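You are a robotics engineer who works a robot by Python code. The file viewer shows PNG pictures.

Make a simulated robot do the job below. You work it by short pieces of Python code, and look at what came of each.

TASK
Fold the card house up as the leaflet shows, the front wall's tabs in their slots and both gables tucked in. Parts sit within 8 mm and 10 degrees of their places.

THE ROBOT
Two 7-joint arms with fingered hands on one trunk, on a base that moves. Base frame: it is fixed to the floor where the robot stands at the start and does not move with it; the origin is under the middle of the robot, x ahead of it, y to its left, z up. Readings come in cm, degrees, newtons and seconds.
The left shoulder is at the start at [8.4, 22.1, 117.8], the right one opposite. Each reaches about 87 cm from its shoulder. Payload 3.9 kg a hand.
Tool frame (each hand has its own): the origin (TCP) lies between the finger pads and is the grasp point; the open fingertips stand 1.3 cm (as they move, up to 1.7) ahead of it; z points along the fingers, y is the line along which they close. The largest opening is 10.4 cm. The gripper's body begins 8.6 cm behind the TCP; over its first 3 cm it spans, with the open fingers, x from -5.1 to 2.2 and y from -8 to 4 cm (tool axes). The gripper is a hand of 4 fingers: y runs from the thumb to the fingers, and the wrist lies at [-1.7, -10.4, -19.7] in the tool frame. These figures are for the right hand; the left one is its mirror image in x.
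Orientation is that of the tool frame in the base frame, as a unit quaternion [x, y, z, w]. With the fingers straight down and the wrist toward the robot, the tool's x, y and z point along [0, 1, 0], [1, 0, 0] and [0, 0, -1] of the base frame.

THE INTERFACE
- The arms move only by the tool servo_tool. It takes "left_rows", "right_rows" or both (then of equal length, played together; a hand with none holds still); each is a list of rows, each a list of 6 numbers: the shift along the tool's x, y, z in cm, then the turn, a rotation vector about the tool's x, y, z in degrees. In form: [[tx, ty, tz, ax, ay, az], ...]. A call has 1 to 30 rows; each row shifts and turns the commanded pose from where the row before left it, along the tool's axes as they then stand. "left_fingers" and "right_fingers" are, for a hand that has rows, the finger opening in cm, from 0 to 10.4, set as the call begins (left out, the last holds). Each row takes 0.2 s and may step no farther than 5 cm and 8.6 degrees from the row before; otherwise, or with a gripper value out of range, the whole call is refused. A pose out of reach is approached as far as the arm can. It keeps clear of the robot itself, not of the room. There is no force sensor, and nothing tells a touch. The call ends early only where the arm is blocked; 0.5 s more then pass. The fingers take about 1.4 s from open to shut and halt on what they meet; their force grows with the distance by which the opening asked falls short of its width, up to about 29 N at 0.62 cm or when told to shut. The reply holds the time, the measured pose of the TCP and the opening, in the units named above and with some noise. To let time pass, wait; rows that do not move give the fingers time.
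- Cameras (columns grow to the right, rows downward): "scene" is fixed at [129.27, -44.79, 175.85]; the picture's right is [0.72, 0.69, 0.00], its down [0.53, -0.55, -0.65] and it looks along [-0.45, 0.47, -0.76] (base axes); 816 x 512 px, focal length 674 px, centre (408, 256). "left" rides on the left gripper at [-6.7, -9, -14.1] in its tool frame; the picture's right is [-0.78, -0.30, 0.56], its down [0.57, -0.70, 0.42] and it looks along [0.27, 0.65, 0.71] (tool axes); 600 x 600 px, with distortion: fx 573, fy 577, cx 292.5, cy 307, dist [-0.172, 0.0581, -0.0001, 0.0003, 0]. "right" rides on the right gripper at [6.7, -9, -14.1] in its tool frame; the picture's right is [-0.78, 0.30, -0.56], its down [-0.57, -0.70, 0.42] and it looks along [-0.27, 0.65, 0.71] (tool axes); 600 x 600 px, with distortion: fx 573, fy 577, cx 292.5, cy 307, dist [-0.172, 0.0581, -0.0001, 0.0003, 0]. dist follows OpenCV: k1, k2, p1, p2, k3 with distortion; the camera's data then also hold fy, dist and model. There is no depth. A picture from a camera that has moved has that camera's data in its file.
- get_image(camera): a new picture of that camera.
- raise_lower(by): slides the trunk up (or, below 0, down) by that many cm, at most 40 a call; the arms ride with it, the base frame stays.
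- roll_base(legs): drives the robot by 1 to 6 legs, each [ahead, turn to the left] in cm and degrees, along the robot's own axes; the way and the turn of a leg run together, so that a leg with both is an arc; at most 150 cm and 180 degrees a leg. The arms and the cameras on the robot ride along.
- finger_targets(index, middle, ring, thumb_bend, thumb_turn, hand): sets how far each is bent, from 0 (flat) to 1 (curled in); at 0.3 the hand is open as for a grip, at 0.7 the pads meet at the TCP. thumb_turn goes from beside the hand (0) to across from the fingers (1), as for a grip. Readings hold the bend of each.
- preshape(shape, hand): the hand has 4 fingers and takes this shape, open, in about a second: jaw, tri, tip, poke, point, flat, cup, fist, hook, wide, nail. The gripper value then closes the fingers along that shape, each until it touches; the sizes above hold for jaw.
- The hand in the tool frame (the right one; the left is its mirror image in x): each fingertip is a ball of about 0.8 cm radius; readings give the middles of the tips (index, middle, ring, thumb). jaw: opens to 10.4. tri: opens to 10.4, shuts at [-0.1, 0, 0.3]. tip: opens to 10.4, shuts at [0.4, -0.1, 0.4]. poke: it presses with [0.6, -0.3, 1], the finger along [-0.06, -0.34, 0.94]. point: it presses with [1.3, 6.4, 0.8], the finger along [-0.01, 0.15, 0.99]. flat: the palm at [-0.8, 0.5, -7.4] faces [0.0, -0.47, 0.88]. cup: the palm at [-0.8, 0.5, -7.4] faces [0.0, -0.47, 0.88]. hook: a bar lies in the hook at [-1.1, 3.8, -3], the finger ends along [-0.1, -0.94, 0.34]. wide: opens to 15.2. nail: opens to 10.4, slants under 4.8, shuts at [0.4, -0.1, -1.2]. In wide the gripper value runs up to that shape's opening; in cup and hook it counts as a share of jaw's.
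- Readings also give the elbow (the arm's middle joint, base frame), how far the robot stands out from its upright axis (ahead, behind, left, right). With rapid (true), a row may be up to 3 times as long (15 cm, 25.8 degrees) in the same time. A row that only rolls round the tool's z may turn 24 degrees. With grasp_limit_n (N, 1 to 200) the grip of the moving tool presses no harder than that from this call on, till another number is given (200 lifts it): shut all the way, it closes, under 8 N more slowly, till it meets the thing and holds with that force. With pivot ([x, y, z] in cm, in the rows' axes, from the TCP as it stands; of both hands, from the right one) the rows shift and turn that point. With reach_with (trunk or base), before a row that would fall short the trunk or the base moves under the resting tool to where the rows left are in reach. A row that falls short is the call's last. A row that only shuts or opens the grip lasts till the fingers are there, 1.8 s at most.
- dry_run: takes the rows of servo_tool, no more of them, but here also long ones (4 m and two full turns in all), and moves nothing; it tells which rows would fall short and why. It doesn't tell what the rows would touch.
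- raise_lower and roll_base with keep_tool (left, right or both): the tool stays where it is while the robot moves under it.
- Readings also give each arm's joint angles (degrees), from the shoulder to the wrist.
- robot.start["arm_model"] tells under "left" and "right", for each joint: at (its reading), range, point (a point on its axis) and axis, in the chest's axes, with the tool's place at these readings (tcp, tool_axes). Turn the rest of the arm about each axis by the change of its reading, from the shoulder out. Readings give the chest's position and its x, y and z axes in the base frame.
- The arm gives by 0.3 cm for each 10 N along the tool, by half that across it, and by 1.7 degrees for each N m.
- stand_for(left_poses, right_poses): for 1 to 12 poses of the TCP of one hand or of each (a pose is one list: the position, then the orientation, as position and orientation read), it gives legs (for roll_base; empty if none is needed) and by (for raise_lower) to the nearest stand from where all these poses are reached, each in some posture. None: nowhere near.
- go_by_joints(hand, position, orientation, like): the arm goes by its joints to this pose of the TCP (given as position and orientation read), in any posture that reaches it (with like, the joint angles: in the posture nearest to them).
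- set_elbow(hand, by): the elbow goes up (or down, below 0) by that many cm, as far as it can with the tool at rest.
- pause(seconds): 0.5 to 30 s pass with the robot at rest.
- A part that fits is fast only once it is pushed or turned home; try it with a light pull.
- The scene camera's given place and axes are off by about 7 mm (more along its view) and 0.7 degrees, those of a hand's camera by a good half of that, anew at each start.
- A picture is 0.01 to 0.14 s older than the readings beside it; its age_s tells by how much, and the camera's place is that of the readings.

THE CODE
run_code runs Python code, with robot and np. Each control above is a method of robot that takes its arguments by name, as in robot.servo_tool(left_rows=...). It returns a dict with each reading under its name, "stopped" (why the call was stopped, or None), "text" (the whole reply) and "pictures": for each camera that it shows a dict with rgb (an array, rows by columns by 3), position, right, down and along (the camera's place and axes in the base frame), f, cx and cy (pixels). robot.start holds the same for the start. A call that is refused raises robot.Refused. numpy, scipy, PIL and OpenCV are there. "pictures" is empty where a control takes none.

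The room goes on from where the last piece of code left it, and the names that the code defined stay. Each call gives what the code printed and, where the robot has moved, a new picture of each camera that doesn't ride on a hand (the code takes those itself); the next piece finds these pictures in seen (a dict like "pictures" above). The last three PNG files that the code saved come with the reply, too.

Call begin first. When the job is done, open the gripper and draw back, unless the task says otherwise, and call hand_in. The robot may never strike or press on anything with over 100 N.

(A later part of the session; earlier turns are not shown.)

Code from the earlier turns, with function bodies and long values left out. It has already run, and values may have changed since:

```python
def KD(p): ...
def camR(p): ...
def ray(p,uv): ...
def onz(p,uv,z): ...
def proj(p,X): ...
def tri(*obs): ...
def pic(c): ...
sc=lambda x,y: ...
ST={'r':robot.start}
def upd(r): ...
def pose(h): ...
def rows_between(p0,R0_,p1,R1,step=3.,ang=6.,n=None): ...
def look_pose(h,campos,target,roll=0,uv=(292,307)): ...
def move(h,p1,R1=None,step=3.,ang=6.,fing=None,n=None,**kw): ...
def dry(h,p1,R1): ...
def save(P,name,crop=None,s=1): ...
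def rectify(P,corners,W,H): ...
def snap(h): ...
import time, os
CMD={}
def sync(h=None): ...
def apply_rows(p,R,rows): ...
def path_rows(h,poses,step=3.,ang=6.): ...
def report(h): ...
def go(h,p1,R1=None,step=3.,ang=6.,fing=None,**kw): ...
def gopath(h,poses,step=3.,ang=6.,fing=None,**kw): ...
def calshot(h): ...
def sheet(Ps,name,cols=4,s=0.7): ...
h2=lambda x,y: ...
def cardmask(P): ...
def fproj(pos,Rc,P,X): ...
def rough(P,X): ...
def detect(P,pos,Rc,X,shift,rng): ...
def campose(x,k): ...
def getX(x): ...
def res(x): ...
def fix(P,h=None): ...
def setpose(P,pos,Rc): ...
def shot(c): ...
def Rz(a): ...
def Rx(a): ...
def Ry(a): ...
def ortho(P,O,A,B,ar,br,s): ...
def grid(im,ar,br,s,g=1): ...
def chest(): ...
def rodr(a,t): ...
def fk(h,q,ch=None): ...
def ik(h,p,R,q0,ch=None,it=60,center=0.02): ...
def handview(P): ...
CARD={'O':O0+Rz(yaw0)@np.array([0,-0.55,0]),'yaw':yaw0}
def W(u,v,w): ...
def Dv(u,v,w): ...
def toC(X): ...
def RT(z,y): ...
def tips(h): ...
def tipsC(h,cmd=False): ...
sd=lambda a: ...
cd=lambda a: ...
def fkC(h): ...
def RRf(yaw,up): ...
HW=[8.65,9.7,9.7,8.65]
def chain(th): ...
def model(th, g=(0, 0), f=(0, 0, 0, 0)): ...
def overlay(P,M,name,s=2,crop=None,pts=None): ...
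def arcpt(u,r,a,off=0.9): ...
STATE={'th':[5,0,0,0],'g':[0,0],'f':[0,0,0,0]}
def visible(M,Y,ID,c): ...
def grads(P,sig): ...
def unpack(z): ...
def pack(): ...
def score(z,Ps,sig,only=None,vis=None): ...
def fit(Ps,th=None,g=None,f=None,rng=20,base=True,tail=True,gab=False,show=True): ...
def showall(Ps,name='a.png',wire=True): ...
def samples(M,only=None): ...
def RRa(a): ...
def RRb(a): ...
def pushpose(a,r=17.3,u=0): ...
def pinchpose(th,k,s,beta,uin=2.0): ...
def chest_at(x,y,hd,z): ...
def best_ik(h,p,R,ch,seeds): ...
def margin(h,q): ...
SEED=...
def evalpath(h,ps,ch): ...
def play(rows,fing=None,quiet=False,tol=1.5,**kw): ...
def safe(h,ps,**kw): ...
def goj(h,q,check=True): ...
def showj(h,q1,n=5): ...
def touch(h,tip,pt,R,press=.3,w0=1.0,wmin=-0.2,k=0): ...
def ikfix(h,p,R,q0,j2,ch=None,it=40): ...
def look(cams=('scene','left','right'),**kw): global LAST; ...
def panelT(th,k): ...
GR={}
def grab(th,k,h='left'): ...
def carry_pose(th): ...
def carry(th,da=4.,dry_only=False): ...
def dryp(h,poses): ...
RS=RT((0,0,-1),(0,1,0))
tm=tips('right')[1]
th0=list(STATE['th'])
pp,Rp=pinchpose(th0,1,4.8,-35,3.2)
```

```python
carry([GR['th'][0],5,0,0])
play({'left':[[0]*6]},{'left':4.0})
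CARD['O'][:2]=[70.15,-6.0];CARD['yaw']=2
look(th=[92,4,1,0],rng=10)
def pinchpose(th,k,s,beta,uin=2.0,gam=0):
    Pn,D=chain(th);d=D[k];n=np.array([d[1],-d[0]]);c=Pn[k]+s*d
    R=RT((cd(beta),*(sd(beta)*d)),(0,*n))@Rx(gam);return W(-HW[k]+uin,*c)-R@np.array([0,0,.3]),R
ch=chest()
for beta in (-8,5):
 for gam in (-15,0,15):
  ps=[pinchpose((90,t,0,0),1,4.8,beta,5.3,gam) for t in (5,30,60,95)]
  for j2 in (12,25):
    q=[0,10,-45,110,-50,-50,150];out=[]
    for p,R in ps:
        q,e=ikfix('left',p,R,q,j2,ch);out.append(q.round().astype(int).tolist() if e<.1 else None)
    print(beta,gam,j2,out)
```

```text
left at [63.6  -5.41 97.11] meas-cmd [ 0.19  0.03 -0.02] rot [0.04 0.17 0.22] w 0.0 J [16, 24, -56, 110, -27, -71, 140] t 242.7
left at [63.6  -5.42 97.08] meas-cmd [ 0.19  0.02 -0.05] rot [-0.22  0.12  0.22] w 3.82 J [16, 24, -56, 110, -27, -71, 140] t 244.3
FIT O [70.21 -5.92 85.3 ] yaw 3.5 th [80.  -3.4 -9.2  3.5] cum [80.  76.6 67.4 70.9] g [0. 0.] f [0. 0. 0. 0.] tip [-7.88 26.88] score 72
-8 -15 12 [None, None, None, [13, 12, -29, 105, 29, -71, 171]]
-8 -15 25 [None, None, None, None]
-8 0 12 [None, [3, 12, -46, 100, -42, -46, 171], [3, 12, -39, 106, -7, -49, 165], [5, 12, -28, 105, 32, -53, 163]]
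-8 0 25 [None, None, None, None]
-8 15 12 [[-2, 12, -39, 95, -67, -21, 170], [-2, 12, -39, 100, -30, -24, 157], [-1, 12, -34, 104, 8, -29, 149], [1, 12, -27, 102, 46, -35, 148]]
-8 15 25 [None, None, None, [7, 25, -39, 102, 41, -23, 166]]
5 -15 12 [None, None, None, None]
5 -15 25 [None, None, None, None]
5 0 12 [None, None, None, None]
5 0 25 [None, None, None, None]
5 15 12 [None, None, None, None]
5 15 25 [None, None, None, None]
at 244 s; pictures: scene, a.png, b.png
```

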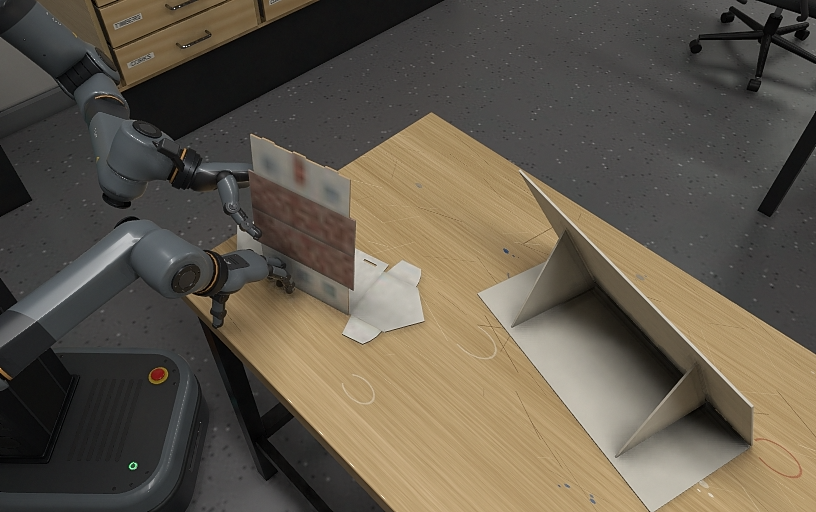

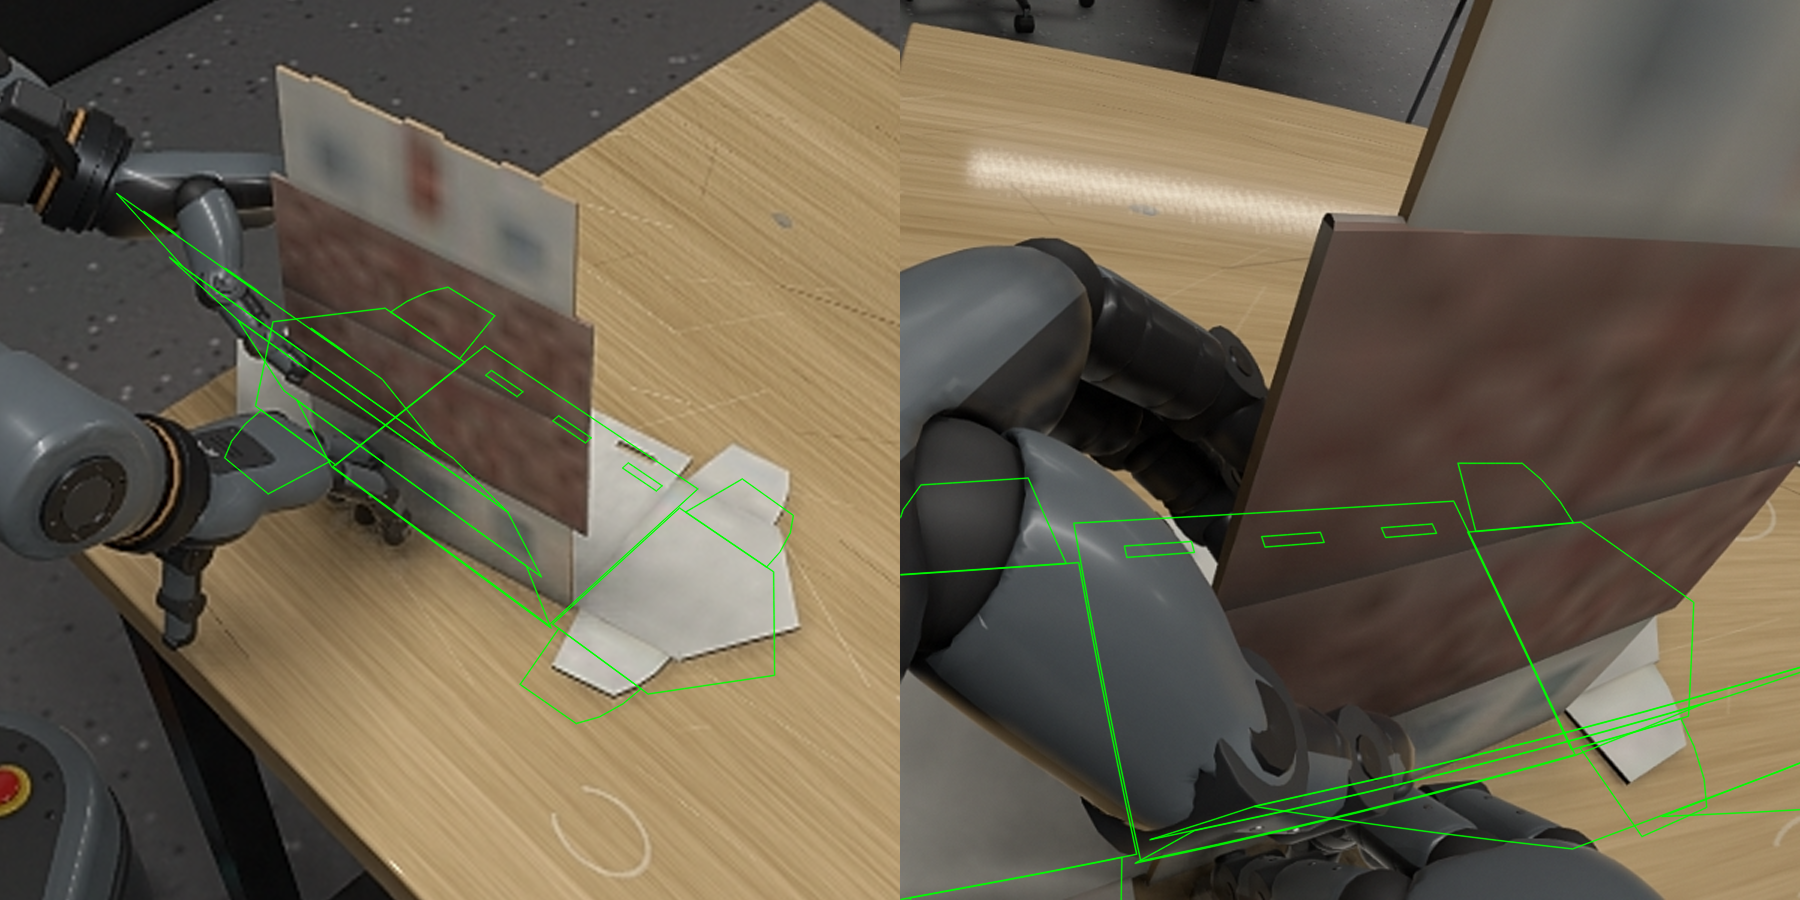

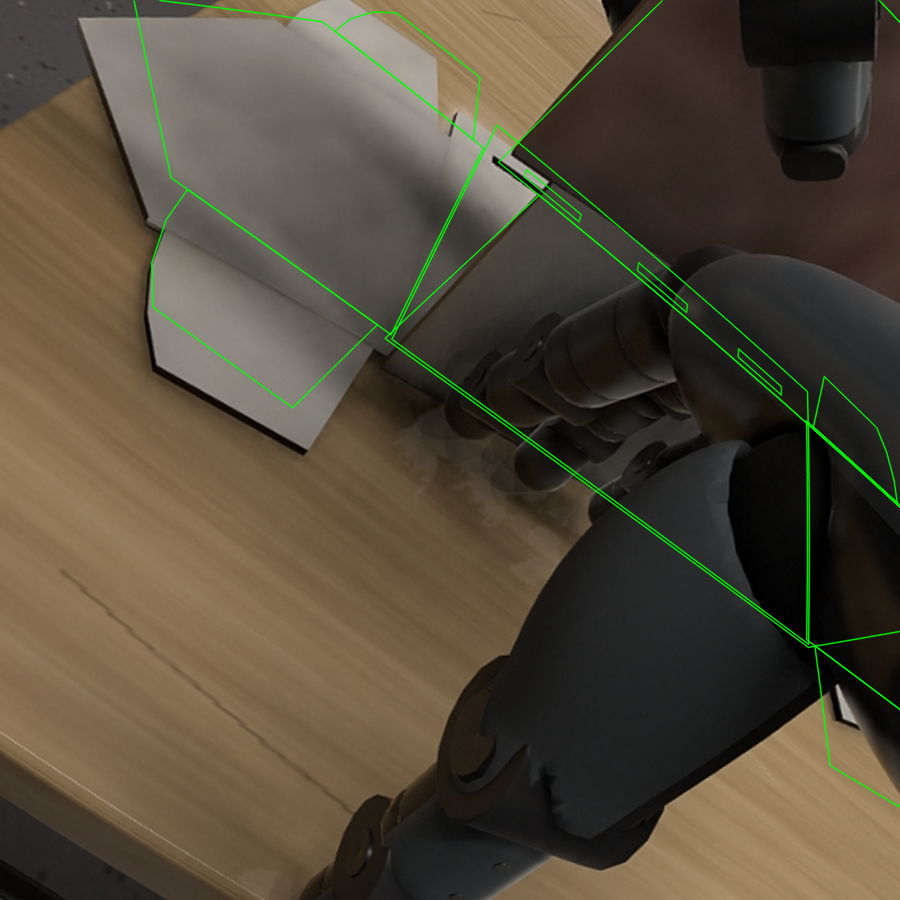

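```python
BASEP=['floor','gN','gF','fNb','fNf','fFb','fFf','slot0','slot1','slot2']
def findbase(Ps,dxy=3,dyaw=15,parts=None):
    z=pack();parts=parts or BASEP;vis=score(z,Ps,2,parts)[1];c=[]
    for dx in np.arange(-dxy,dxy+.01,.75):
        for dy in np.arange(-dxy,dxy+.01,.75):
            for da in np.arange(-dyaw,dyaw+.1,3.):
                z1=z.copy();z1[:3]+=[dx,dy,da];c.append((score(z1,Ps,2,parts,vis)[0],z1))
    c.sort(key=lambda t:-t[0]);z=c[0][1];CARD['O']=np.r_[z[:2],CARD['O'][2]];CARD['yaw']=z[2];print('base',z[:3],c[0][0])
STATE['th']=[92,4,1,0];CARD['O'][:2]=[70,-4.5];CARD['yaw']=12
t0=time.time();findbase([LAST[0],LAST[2]],1.5,6);fit(LAST,rng=8);print(time.time()-t0)
def evalpath(h,ps,ch,j2s=(18,32,50)):
    best=(-99,)
    starts=[q for m,q in best_ik(h,*ps[0],ch,SEED)];uniq=[]
    for q in starts:
        if not any(abs(q-s).max()<25 for s in uniq): uniq.append(q)
    for q0 in uniq:
      for j2 in j2s:
        q=q0;ms=[];qs=[]
        for p,R in ps:
            q,e=ikfix(h,p,R,q,j2,ch,it=30);ms.append(margin(h,q) if e<.1 else -99);qs.append(q)
            if ms[-1]<0:break
        if min(ms)>best[0]: best=(round(min(ms)),qs[0].round().astype(int).tolist(),qs[-1].round().astype(int).tolist())
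    return best
def relbase(u,v,hd,z):
    b=W(u,v,0);return chest_at(b[0],b[1],hd+CARD['yaw'],z)
tasks={'r1':[pinchpose((90,t,0,0),1,4.8,3,4.5) for t in (5,35,65,95)],'r2':[pinchpose((85,42,t,0),2,4.8,10,4) for t in (5,45,85,125)],'fw':[pinchpose((85,42,70,t),3,4.4,22,3.2) for t in (5,35,65,95)]}
for b in [(-47,-37,44,127),(-38,-48,55,127),(-38,-48,55,115),(-25,-52,70,127),(-25,-52,70,115),(-10,-52,90,127),(-10,-52,90,115)]:
    ch=relbase(*b);print(b)
    for k,ps in tasks.items(): print('   ',k,evalpath('left',ps,ch))
print(time.time()-t0)
```

```text
base [70.   -5.25 12.  ] 91.83208890228988
FIT O [70.28 -5.32 85.3 ] yaw 11.5 th [92.   4.7  0.8  0.2] cum [92.  96.7 97.5 97.7] g [0. 0.] f [0. 0. 0. 0.] tip [ 2.93 27.93] score 245
16.279972076416016
(-47, -37, 44, 127)
    r1 (9, [25, 32, -73, 90, -66, -62, -150], [14, 32, -46, 107, 24, -40, -163])
    r2 (10, [16, 32, -53, 105, -38, -49, -153], [18, 32, -27, 98, 95, -52, -162])
    fw (37, [22, 32, -24, 88, -127, 49, 8], [36, 32, -52, 50, -25, 68, 2])
(-38, -48, 55, 127)
    r1 (-99,)
    r2 (6, [6, 18, -14, 102, -158, 30, -53], [28, 18, -11, 56, -84, 80, -16])
    fw (-99,)
(-38, -48, 55, 115)
    r1 (7, [2, 18, -35, 108, -51, -23, 161], [17, 18, -18, 113, 45, -71, 165])
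    r2 (6, [30, 50, -50, 118, -7, -45, -163], [41, 50, -36, 93, 125, -58, -166])
    fw (29, [34, 32, -14, 81, -115, 67, -6], [51, 32, -48, 39, -30, 86, 14])
(-25, -52, 70, 127)
    r1 (9, [7, 32, -33, 95, -155, -6, -78], [24, 32, -33, 75, -92, 50, -61])
    r2 (37, [14, 32, -25, 95, -126, 22, -70], [46, 32, -58, 46, -41, 78, -31])
    fw (-99,)
(-25, -52, 70, 115)
    r1 (29, [0, 18, -18, 107, -120, 16, -125], [22, 18, -7, 89, -115, 77, -49])
    r2 (31, [19, 32, -16, 108, -133, 41, -57], [42, 32, -32, 61, -61, 84, -9])
    fw (-99,)
(-10, -52, 90, 127)
    r1 (38, [1, 18, -26, 106, 87, -24, 26], [25, 18, -27, 87, 73, -73, 125])
    r2 (21, [14, 18, -20, 86, -101, 39, -112], [64, 18, -100, 23, -9, 94, -46])
    fw (-99,)
(-10, -52, 90, 115)
    r1 (23, [9, 32, -37, 121, 45, -16, 83], [34, 32, -31, 102, 84, -71, 142])
    r2 (24, [25, 32, -23, 99, -105, 41, -84], [63, 32, -69, 48, -33, 91, -26])
    fw (-99,)
27.814913272857666
at 244 s; pictures: none, as the robot has not moved
```

```python
p,R=CMD['left'];safe('left',[(p-R[:,2]*7,R)],step=1.5)
p,R=CMD['right'];safe('right',[(p+Dv(0,-4,2),R),(p+Dv(6,-8,18),R)])
r=upd(robot.raise_lower(by=20));sync();print(r['stopped'],r['chest position'],tipsC('left')[:,2],tipsC('right')[:,2])
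def drive(x,y,hd,rev=None):
    x0,y0,h0=ST['r']['robot x, y, heading'];d=np.hypot(x-x0,y-y0);b=np.degrees(np.arctan2(y-y0,x-x0));wr=lambda a:(a+180)%360-180
    f=abs(wr(b-h0))+abs(wr(hd-b));k=abs(wr(b+180-h0))+abs(wr(hd-b-180))
    if rev is None: rev=k<f
    if rev: b+=180;d=-d
    legs=[[0,float(wr(b-h0))],[float(d),0],[0,float(wr(hd-b))]];print(legs)
    r=upd(robot.roll_base(legs=legs));sync();print(r['stopped'],r['robot x, y, heading'],r['chest position'])
if ST['r']['stopped'] is None and min(tipsC('left')[:,2].min(),tipsC('right')[:,2].min())>33:
    b=W(-26,-51,0);drive(b[0],b[1],70+CARD['yaw'],rev=True)
    report('left');report('right')
```

```text
left at [ 57.73  -5.05 101.08] meas-cmd [ 0.05 -0.05 -0.04] rot [-0.22  0.12  0.22] w 3.85 J [10, 31, -54, 126, -26, -75, 136] t 245.8
right at [ 72.84 -20.24 104.87] meas-cmd [-0.33 -0.01  0.19] rot [-0.12  0.23  0.2 ] w 10.36 J [19, 59, -16, 126, 70, -73, -1] t 247.8
None [22.27, -41.26, 147.16] [35.82 34.27 32.64 35.74] [39.15 38.99 39.27 39.33]
at 251 s; pictures: scene
```

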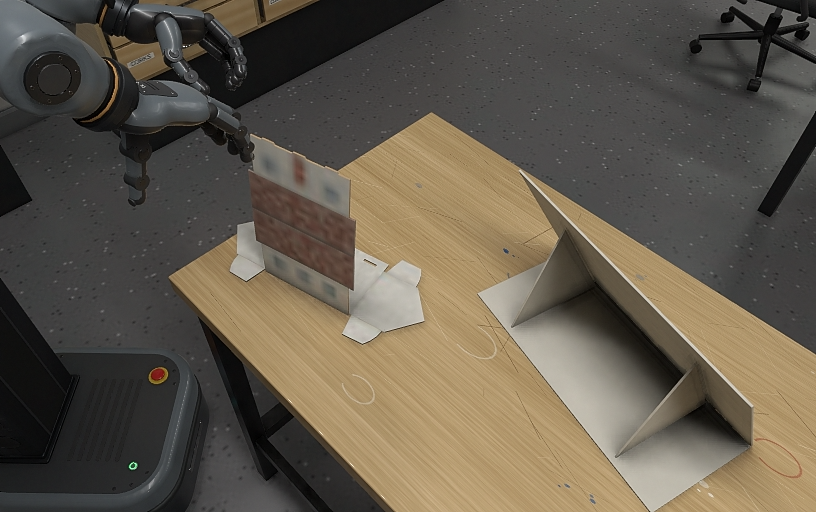

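```python
p,R=CMD['left'];safe('left',[(p+[-3,5,6],R)])
print(ST['r']['left_elbow'],ST['r']['right_elbow'],ST['r']['stands out'])
b=W(-26,-51,0);drive(b[0],b[1],70+CARD['yaw'],rev=True)
report('left');report('right')
```

```text
left at [ 54.65  -0.11 127.05] meas-cmd [-0.15 -0.14  0.13] rot [-0.05 -0.26 -0.14] w 3.85 J [10, 39, -43, 136, -13, -78, 130] t 251.8
[6.26, -3.51, 124.17] [66.2, -63.04, 133.51] [59.5, 23.7, 46.3, 53.9]
[[0, 106.9974717931533], [-38.13840273712477, 0], [0, -68.35766092465913]]
None [55.42, -61.38, 80.3] [55.64, -61.33, 147.22]
left at [ 56.24  -8.75 126.89] meas-cmd [0. 0. 0.] rot [0. 0. 0.] w 3.85 J [10, 39, -43, 136, -13, -77, 129] t 262.1
right at [ 83.01 -13.71 124.81] meas-cmd [0. 0. 0.] rot [0. 0. 0.] w 10.36 J [19, 59, -16, 126, 70, -73, -1] t 262.1
at 262 s; pictures: scene
```

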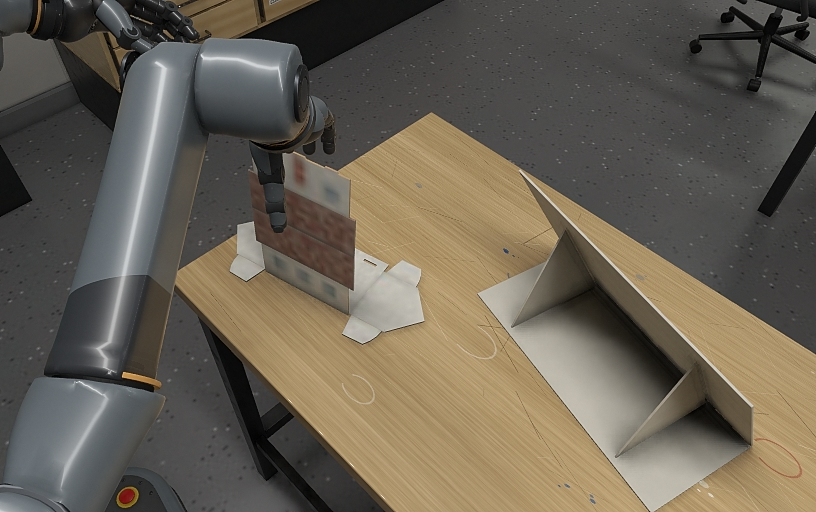

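```python
c0=chest();ch=(np.r_[c0[0][:2],117.],c0[1])
th0=list(STATE['th'])
for beta in (0,6):
  for gam in (0,):
    ps=[pinchpose((92,t,0,0),1,4.8,beta,4.5,gam) for t in (5,20,35,50,65,80,95)]
    ps=[(ps[0][0]-ps[0][1][:,2]*10,ps[0][1])]+ps
    for q0 in ([0,18,-18,107,-120,16,-125],[0,18,-18,107,60,-16,55]):
      for j2 in (15,25):
        q=q0;out=[]
        for p,R in ps:
            q,e=ikfix('left',p,R,q,j2,ch);out.append(q.round().astype(int).tolist() if e<.1 else None)
        print(beta,gam,j2,out)
RS=RT((-sd(6),0,-cd(6)),(0,1,0))
for pt in ([-5,-1,1.2],[-3,-8,6]):
    print(ik('right',W(*pt)-RS@tm,RS,ST['r']['right_joint angles'],ch))
```

```text
0 0 15 [[-13, 15, -4, 112, -100, 29, -149], [-1, 15, -15, 107, -123, 20, -126], [2, 15, -12, 108, -134, 34, -102], [6, 15, -9, 107, -134, 46, -88], [10, 15, -7, 104, -131, 57, -78], [14, 15, -6, 98, -127, 66, -69], [18, 15, -5, 92, -121, 73, -62], [22, 15, -4, 85, -115, 79, -54]]
0 0 25 [[-12, 25, -9, 112, -95, 20, -146], [3, 25, -19, 108, -133, 16, -106], [5, 25, -17, 109, -136, 30, -89], [9, 25, -15, 107, -133, 41, -79], [13, 25, -14, 103, -127, 51, -71], [17, 25, -13, 98, -120, 59, -64], [20, 25, -13, 91, -113, 66, -57], [24, 25, -14, 84, -105, 71, -51]]
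0 0 15 [[-15, 15, -14, 130, 41, -30, 69], [-2, 15, -31, 117, 5, -21, 103], [1, 15, -28, 119, 13, -35, 109], [5, 15, -25, 119, 22, -47, 117], [9, 15, -22, 118, 31, -58, 124], [13, 15, -19, 114, 41, -67, 132], [17, 15, -15, 110, 51, -74, 139], [20, 15, -13, 104, 60, -80, 146]]
0 0 25 [[-13, 25, -19, 129, 32, -22, 84], [2, 25, -36, 113, -16, -17, 133], [5, 25, -34, 118, 6, -30, 126], [8, 25, -31, 119, 20, -42, 128], [12, 25, -27, 118, 33, -52, 133], [15, 25, -24, 115, 45, -60, 139], [19, 25, -21, 111, 56, -67, 144], [22, 25, -19, 105, 67, -72, 150]]
6 0 15 [[-15, 15, -10, 108, -80, 22, -168], [-2, 15, -20, 102, -102, 11, -145], [0, 15, -14, 107, -130, 26, -103], [4, 15, -11, 107, -135, 39, -85], [7, 15, -9, 105, -134, 50, -73], [12, 15, -7, 101, -130, 60, -63], [16, 15, -6, 96, -125, 69, -55], [19, 15, -5, 89, -119, 76, -48]]
6 0 25 [None, None, None, None, None, None, None, None]
6 0 15 [[-16, 15, -15, 128, 51, -22, 62], [-3, 15, -32, 113, -4, -12, 115], [-1, 15, -30, 117, 7, -27, 117], [3, 15, -28, 118, 16, -40, 124], [6, 15, -25, 118, 25, -51, 131], [10, 15, -21, 116, 35, -62, 138], [14, 15, -18, 113, 44, -70, 145], [17, 15, -15, 108, 54, -77, 153]]
6 0 25 [[-14, 25, -21, 126, 37, -13, 81], None, [4, 25, -36, 114, -6, -22, 140], [6, 25, -33, 118, 11, -35, 138], [9, 25, -30, 118, 25, -46, 141], [13, 25, -27, 117, 37, -55, 146], [16, 25, -24, 114, 49, -63, 152], [20, 25, -21, 109, 61, -69, 158]]
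(array([ 29.49,  41.12, -52.04, 125.71,  24.37, -74.97,  53.38]), np.float64(3.419809816298122e-14))
(array([ 20.95,  49.47, -43.2 , 142.94,  27.83, -81.83,  52.96]), np.float64(2.1827413491917633e-14))
at 262 s; pictures: none, as the robot has not moved
```

```python
pp,Rp=pinchpose(th0,1,4.8,2,4.5);pre=pp-Rp[:,2]*11
q,e=ikfix('left',pre,Rp,[-12,25,-9,112,-95,20,-146],22,ch);print(q,e)
showj('left',q,9)
```

```text
[ -13.95   22.     -8.96  111.35  -86.83   20.91 -157.  ] 0.000758156117109524
tip [ 55.39  -6.18 127.1 ] wrist [ 48.3  -26.54 137.89] elbow [ 19.95 -40.97 124.16]
tip [ 55.52  -4.25 129.59] wrist [ 47.18 -25.53 137.26] elbow [ 20.37 -42.38 123.38]
tip [ 54.32  -2.61 131.28] wrist [ 45.98 -24.65 136.39] elbow [ 20.81 -43.84 122.69]
tip [ 52.23  -1.11 132.73] wrist [ 44.71 -23.88 135.27] elbow [ 21.27 -45.36 122.08]
tip [ 50.15  -0.09 134.38] wrist [ 43.37 -23.22 133.88] elbow [ 21.74 -46.92 121.56]
tip [ 49.16   0.02 135.87] wrist [ 41.94 -22.7  132.22] elbow [ 22.24 -48.51 121.14]
tip [ 49.9   -0.92 136.  ] wrist [ 40.4  -22.33 130.3 ] elbow [ 22.75 -50.14 120.81]
tip [ 51.93  -2.68 133.38] wrist [ 38.73 -22.15 128.1 ] elbow [ 23.29 -51.79 120.58]
tip [ 53.79  -5.1  127.35] wrist [ 36.91 -22.23 125.64] elbow [ 23.85 -53.45 120.45]
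at 262 s; pictures: none, as the robot has not moved
```

```python
goj('left',q)
dz=chest()[0][2]-117
safe('right',[(W(2,-7,7)-RS@tm+[0,0,dz],RS)])
print(tipsC('left'),tipsC('right'))
r=upd(robot.raise_lower(by=-float(dz)));print(r['stopped'],r['chest position'])
for h in CMD:
    p,R=CMD[h];CMD[h]=(p+[0,0,-dz],R);report(h)
look()
```

```text
None
left at [ 53.83  -7.89 126.78] meas-cmd [-0.14 -0.01  0.01] rot [ 0.29  0.01 -0.11] w 3.85 J [8, 68, -40, 113, -97, -18, -110] t 266.8
right at [ 73.7  -17.72 122.93] meas-cmd [-0.08  0.03 -0.09] rot [ 0.15 -0.11 -0.06] w 10.36 J [16, 50, -31, 141, 35, -80, 43] t 268.3
[[-16.26   3.52  42.06]
 [-16.25   3.44  40.11]
 [-16.37   3.16  37.97]
 [-16.34  -2.09  41.81]] [[ -0.35  -6.94  37.52]
 [  1.91  -6.8   37.14]
 [  4.35  -6.97  37.18]
 [  0.83 -18.79  37.51]]
None [55.5, -61.29, 117.26]
left at [53.89 -7.82 96.71] meas-cmd [-0.08  0.06  0.17] rot [ 0.23 -0.16 -0.02] w 3.85 J [7, 67, -39, 112, -98, -17, -109] t 272.3
right at [ 73.76 -17.83  92.74] meas-cmd [-0.02 -0.08 -0.05] rot [ 0.17 -0.1   0.18] w 10.36 J [16, 50, -31, 141, 35, -80, 43] t 272.3
FIT O [70.25 -5.25 85.3 ] yaw 11.4 th [92.6  4.   0.2  0.4] cum [92.6 96.7 96.8 97.2] g [0. 0.] f [0. 0. 0. 0.] tip [ 2.87 27.95] score 251
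at 272 s; pictures: scene, a.png, b.png
```

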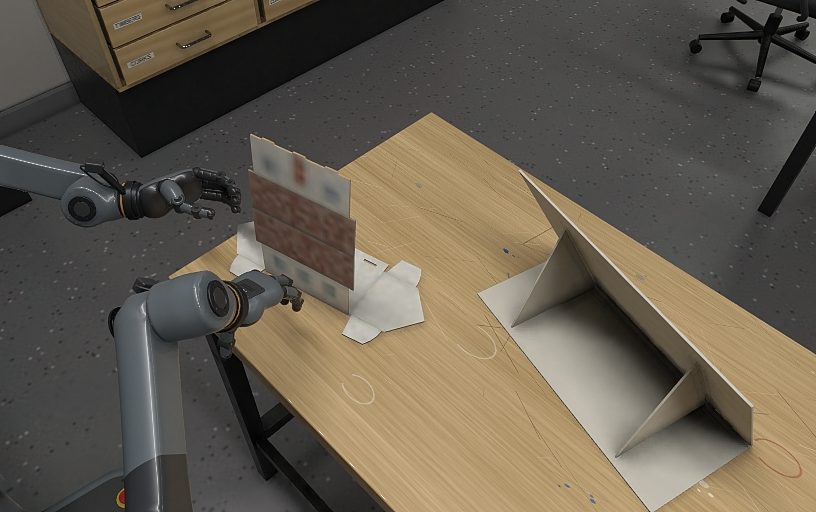

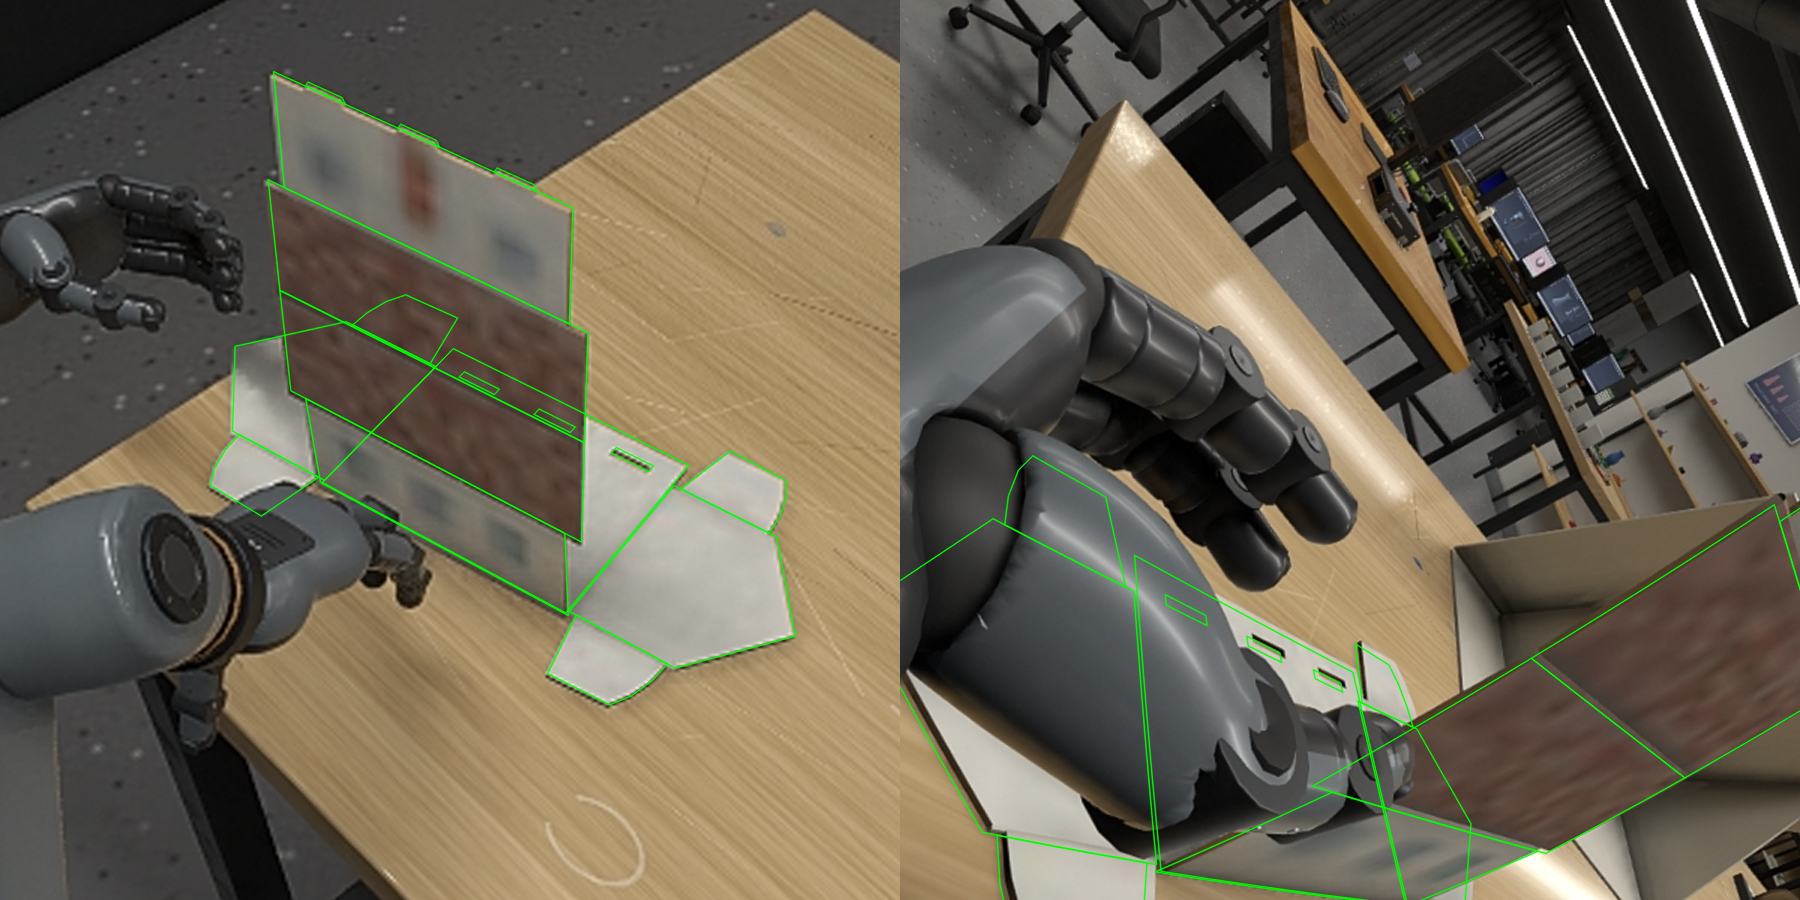

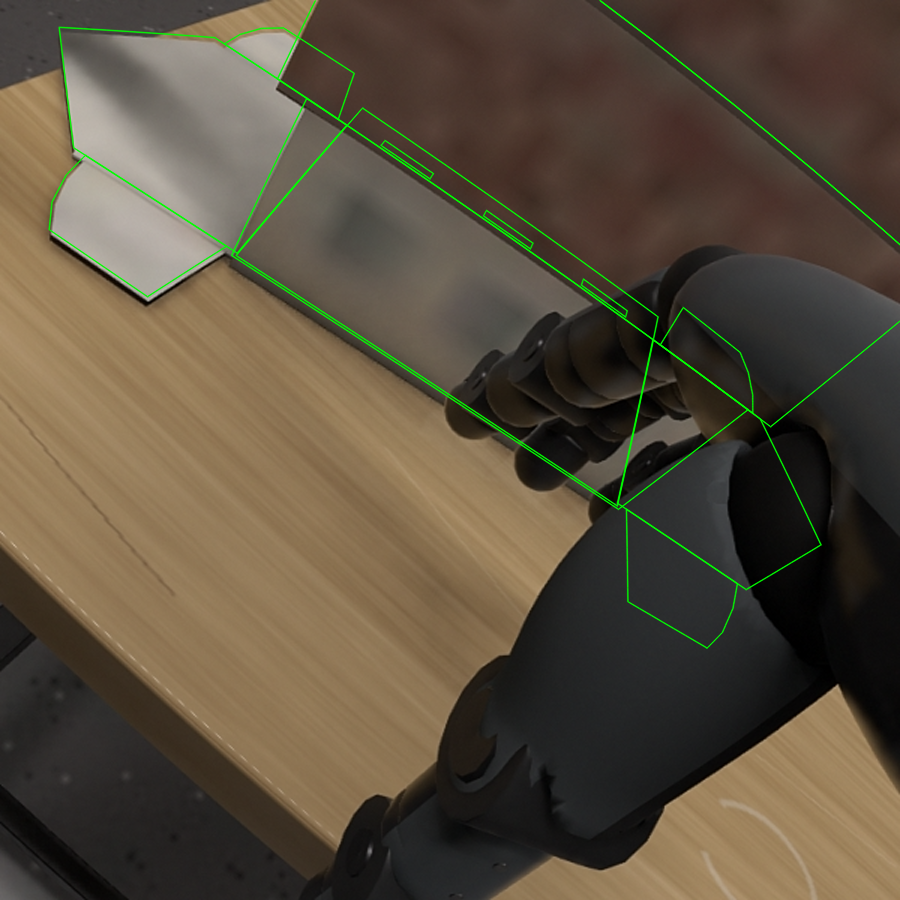

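```python
th0=list(STATE['th']);pp,Rp=pinchpose(th0,1,4.8,2,4.5)
t=dryp('left',[(pp,Rp)]+[pinchpose((92,t,0,0),1,4.8,2,4.5) for t in (20,40,60,80,95)]);print(t[:400])
if t.startswith('every'):
    RS=RT((-sd(4),0,-cd(4)),(0,1,0))
    safe('right',[(W(-5,-4,3)-RS@tm,RS),(W(-5,-2.2,1.1)-RS@tm,RS)],step=1.5)
    go('right',W(-5,-1.3,1.1)-RS@tm,RS,step=.3);print(tipsC('right'))
    go('left',pp,Rp,step=1.5)
    play({'left':[[0]*6]},{'left':0},grasp_limit_n=14)
    upd(robot.pause(seconds=.5));print(tips('left'))
    grab(th0,1)
    carry([th0[0],35,0,0]);print(tips('left'));report('right')
    look(th=[92,35,1,0],rng=14)
```

```text
every row is in reach
left fingertips at the last pose, as now bent (base frame): [[64.1, -0.8, 88.8], [64.6, -2.8, 89.0], [64.8, -4.9, 89.2], [64.1, -1.0, 94.5]]
right at [ 65.9  -14.41  86.94] meas-cmd [-0.   -0.03  0.08] rot [-0.29  0.    0.18] w 10.36 J [24, 37, -49, 127, 20, -79, 49] t 274.4
right at [ 65.8  -13.37  86.81] meas-cmd [ 0.07  0.12 -0.05] rot [-0.14 -0.21  0.29] w 10.36 J [26, 36, -49, 125, 20, -79, 48] t 275.3
[[ -7.23  -1.19   1.32]
 [ -4.95  -1.03   1.02]
 [ -2.52  -1.19   1.15]
 [ -5.98 -13.02   1.42]]
left at [64.72 -5.52 96.99] meas-cmd [ 0.03 -0.04  0.06] rot [ 0.21 -0.16  0.09] w 3.85 J [19, 47, -50, 106, -65, -20, -152] t 277.4
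left at [64.71 -5.48 97.  ] meas-cmd [0.02 0.   0.07] rot [ 0.21 -0.16  0.09] w 0.01 J [19, 47, -50, 106, -65, -20, -152] t 279.3
[[-0.77  0.35  0.37]
 [ 1.15  0.61  0.31]
 [ 3.01  0.67 -0.08]
 [ 0.03 -0.88  0.36]]
left at [64.18 -3.12 96.14] meas-cmd [-0.04  0.04  0.17] rot [ 0.21 -0.03  0.17] w 0.01 J [39, 61, -70, 113, -20, -24, -150] t 281.9
[[-0.66  0.25  0.35]
 [ 1.15  0.73  0.34]
 [ 3.03  0.74  0.05]
 [ 0.02 -0.94  0.32]]
right at [ 65.77 -13.48  86.75] meas-cmd [ 0.04  0.01 -0.11] rot [-0.05 -0.09  0.17] w 10.37 J [26, 36, -49, 125, 20, -79, 48] t 281.9
FIT O [70.08 -5.36 85.3 ] yaw 8.7 th [92.8 28.7 -0.5 -0.4] cum [ 92.8 121.6 121.1 120.7] g [0. 0.] f [0. 0. 0. 0.] tip [11.32 25.04] score 239
at 282 s; pictures: scene, a.png, b.png
```

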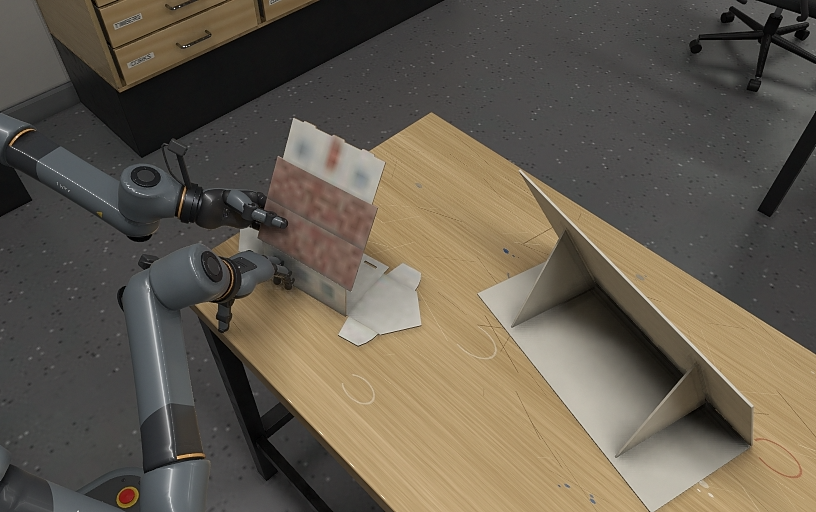

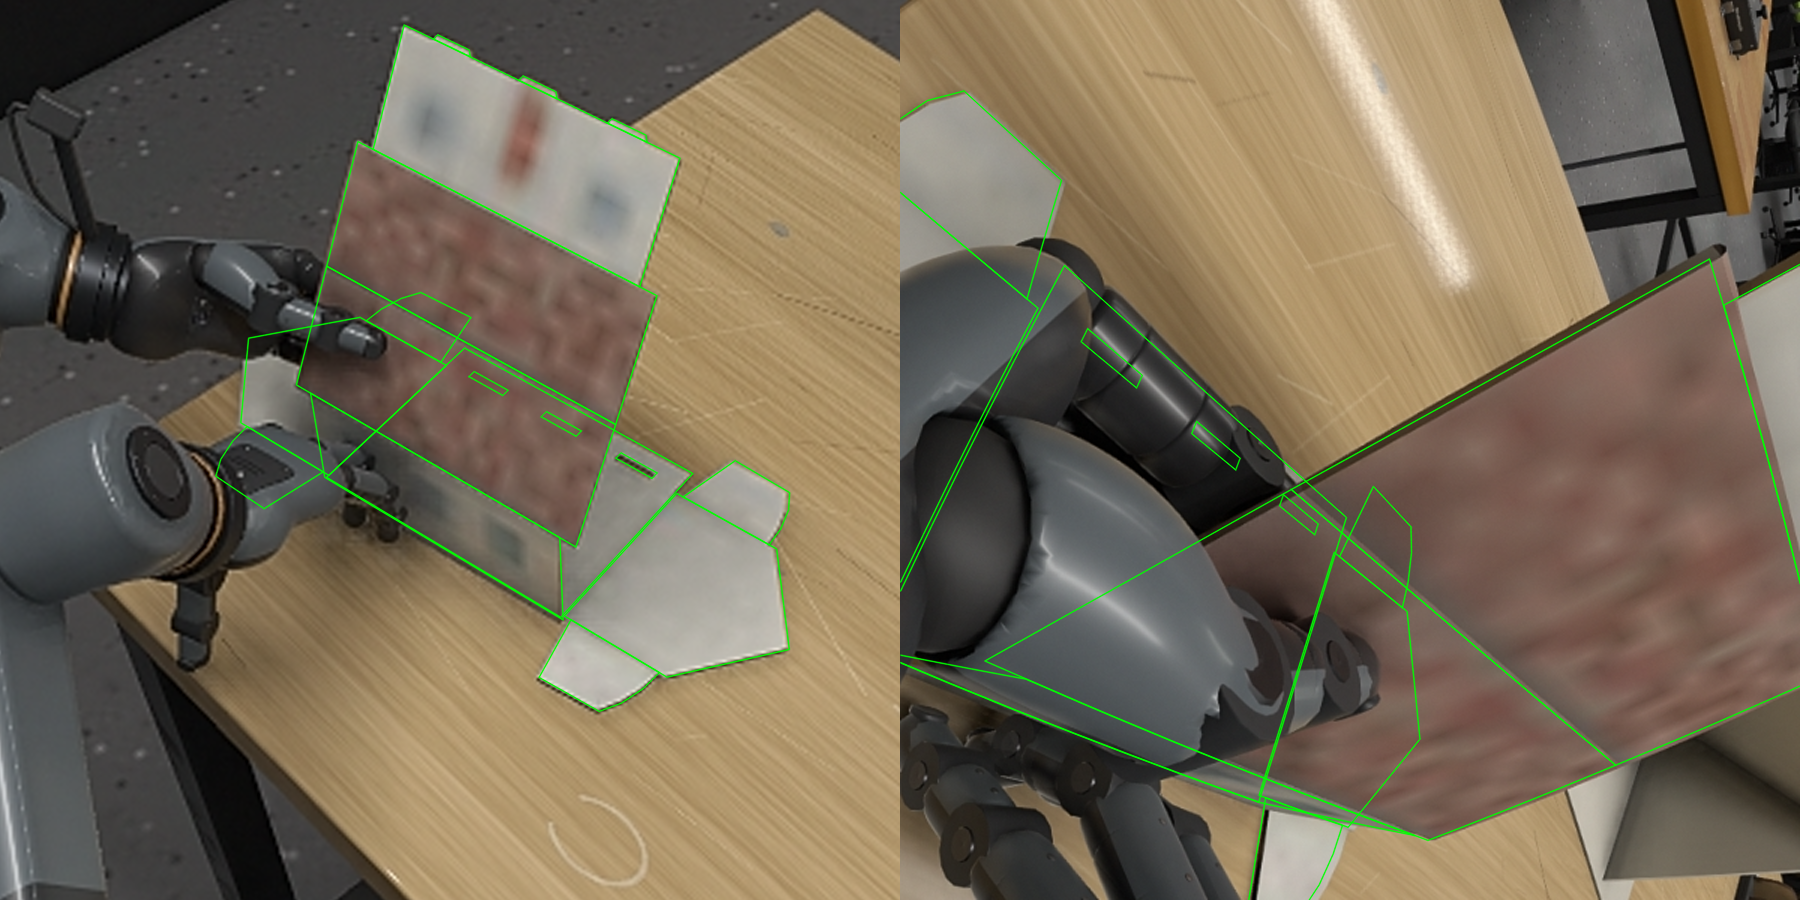

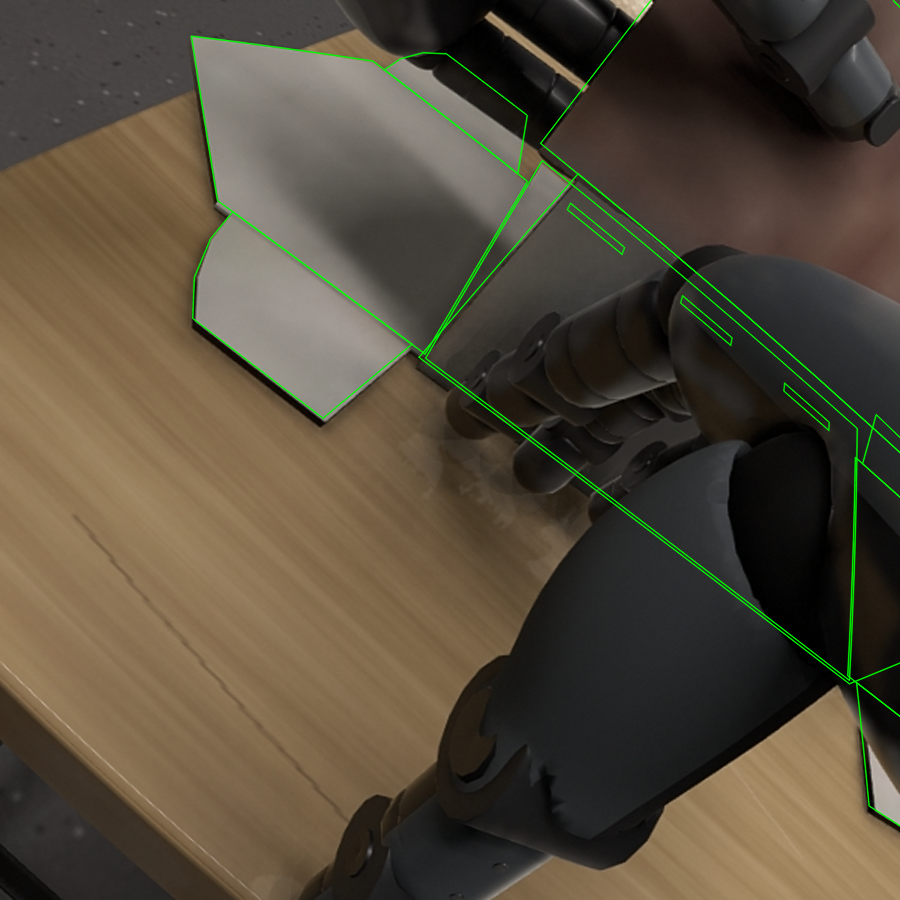

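```python
carry([GR['th'][0],62,0,0]);print(tips('left'))
look(('scene','right'),th=[93,55,0,0],rng=10)
carry([GR['th'][0],88,0,0]);print(tips('left'));report('right')
look(th=[93,80,0,0],rng=12)
```

```text
left at [63.8  -1.69 94.3 ] meas-cmd [-0.14  0.1   0.08] rot [0.25 0.09 0.24] w 0.01 J [58, 66, -85, 113, 13, -15, -146] t 283.7
[[-0.67  0.42  0.36]
 [ 1.    0.54  0.33]
 [ 2.98  0.77  0.  ]
 [ 0.02 -0.94  0.32]]
FIT O [70.11 -5.34 85.3 ] yaw 10.4 th [91.2 58.4  0.3  1.4] cum [ 91.2 149.5 149.8 151.2] g [0. 0.] f [0. 0. 0. 0.] tip [18.56 17.44] score 177
left at [63.75 -1.27 92.11] meas-cmd [-0.1   0.06 -0.01] rot [-0.02  0.11  0.53] w 0.01 J [89, 62, -118, 109, 51, 7, -146] t 285.6
[[-0.67  0.42  0.36]
 [ 1.    0.54  0.33]
 [ 2.99  0.59 -0.02]
 [ 0.02 -0.94  0.32]]
right at [ 66.01 -13.53  86.76] meas-cmd [ 0.28 -0.04 -0.1 ] rot [ 0.07 -0.08  0.17] w 10.38 J [25, 36, -49, 125, 20, -79, 48] t 285.6
FIT O [70.1  -5.02 85.3 ] yaw 11.4 th [90.1 88.1 -0.4  1.5] cum [ 90.1 178.1 177.7 179.2] g [0. 0.] f [0. 0. 0. 0.] tip [21.23  7.5 ] score 211
at 286 s; pictures: scene, a.png, b.png
```

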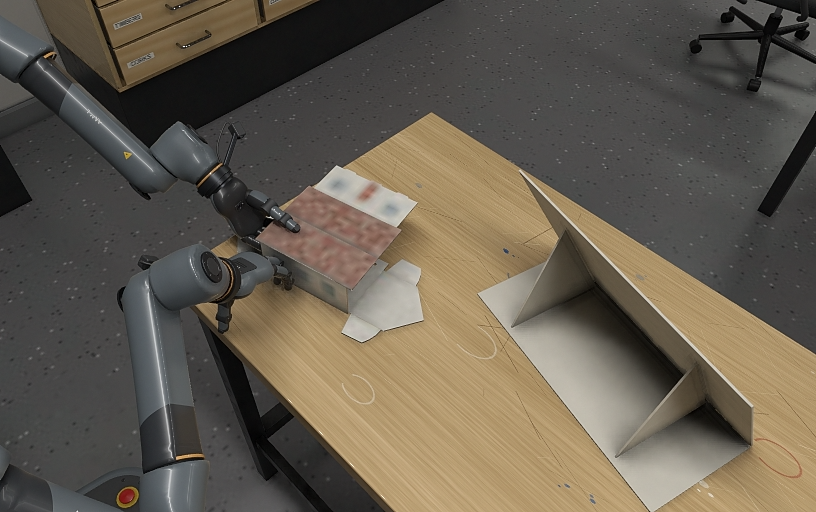

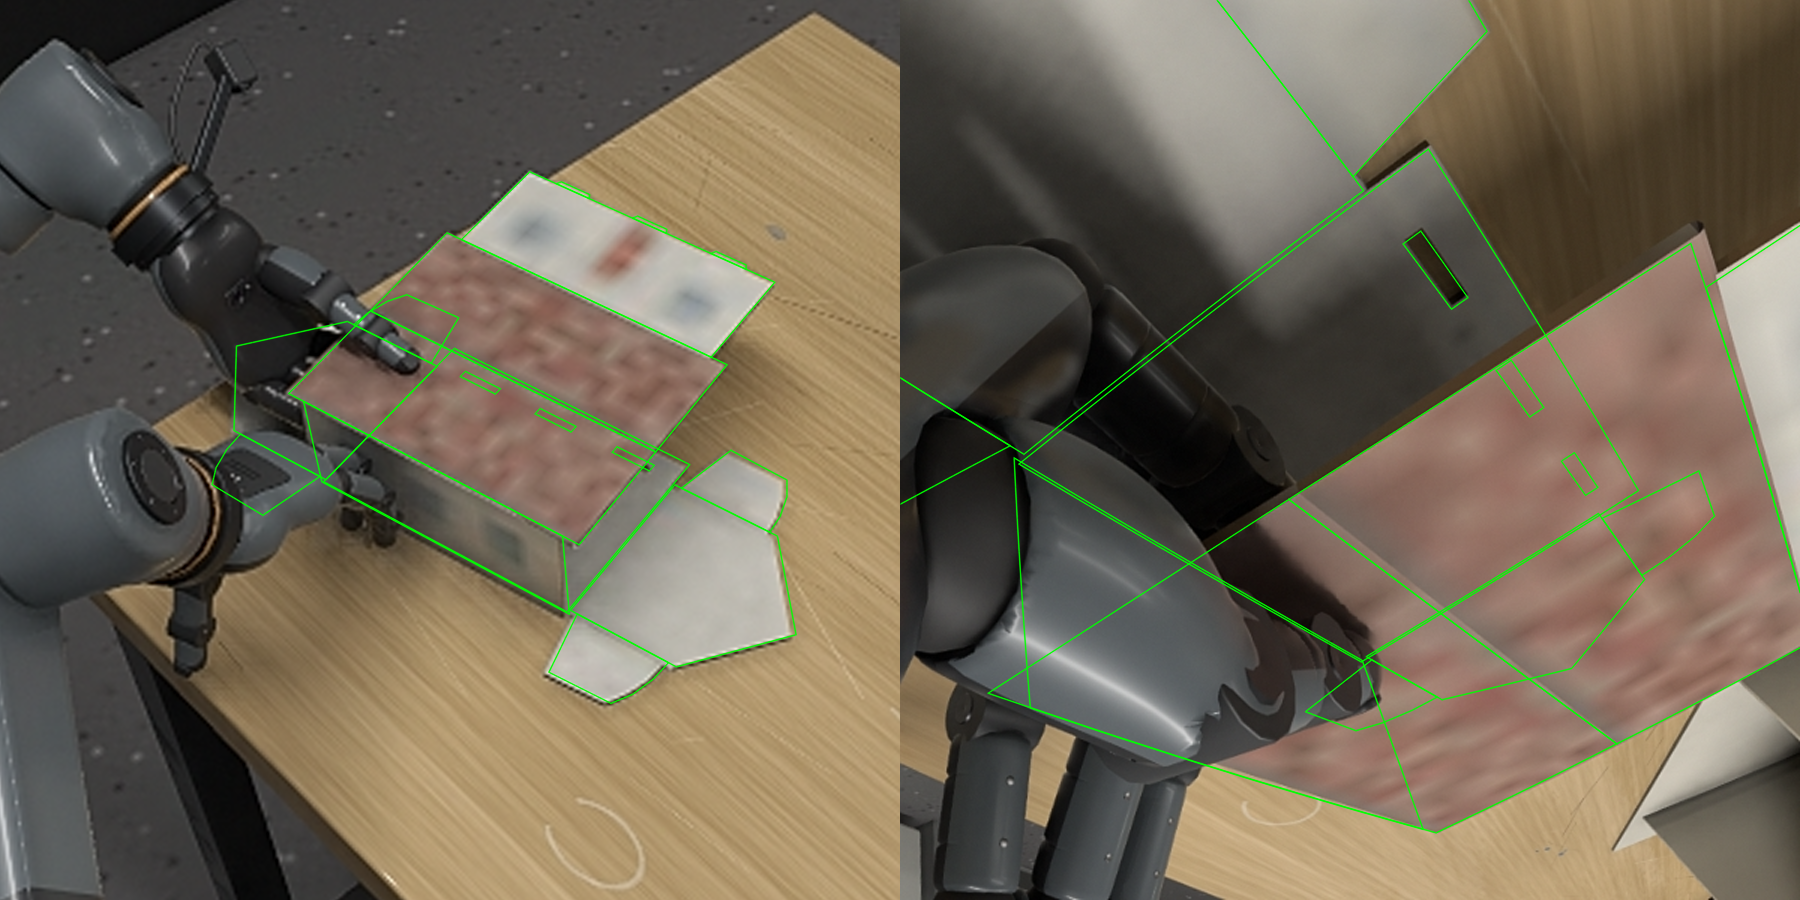

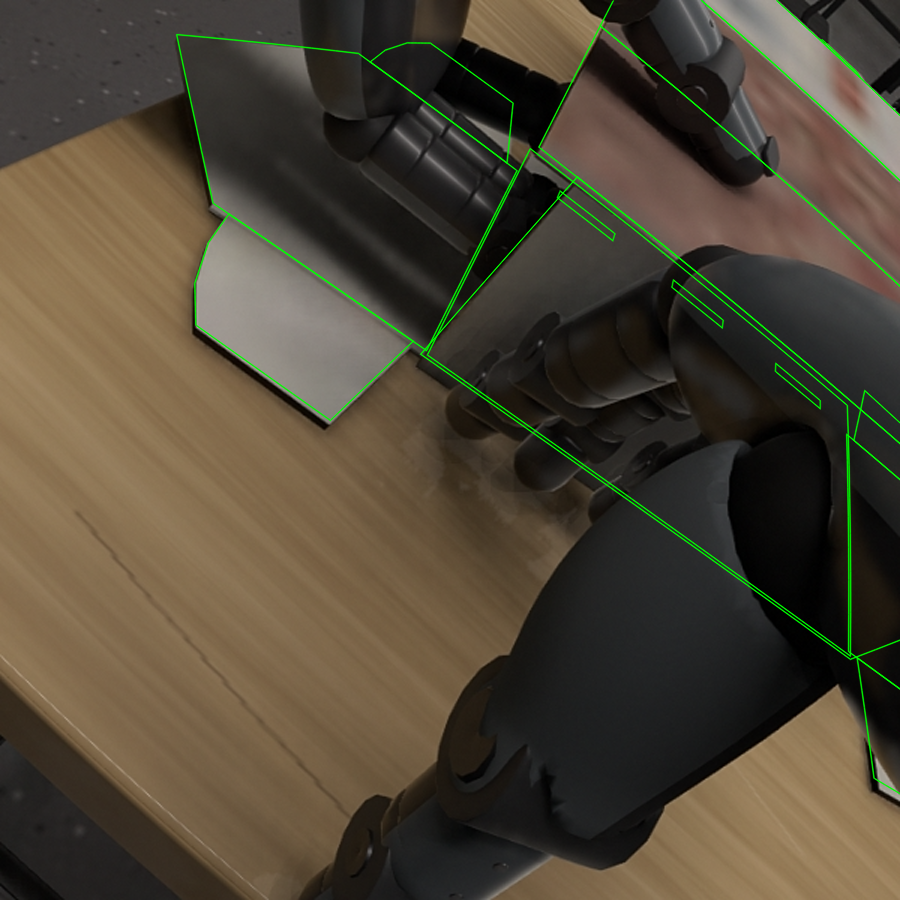

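```python
carry([GR['th'][0],50,0,0])
play({'left':[[0]*6]},{'left':5})
look(th=[92,48,0,0],rng=14)
```

```text
left at [64.18 -2.38 95.09] meas-cmd [ 0.14 -0.08  0.01] rot [-0.08 -0.02  0.09] w 0.01 J [46, 63, -75, 114, 2, -21, -152] t 288.1
left at [64.2  -2.38 95.11] meas-cmd [ 0.16 -0.08  0.03] rot [-0.14 -0.06  0.01] w 4.82 J [46, 63, -74, 114, 2, -21, -152] t 289.8
FIT O [70.13 -4.84 85.3 ] yaw 9.5 th [89.7 54.1 -0.3 -1.9] cum [ 89.7 143.8 143.6 141.7] g [0. 0.] f [0. 0. 0. 0.] tip [16.93 19.64] score 228
at 290 s; pictures: scene, a.png, b.png
```

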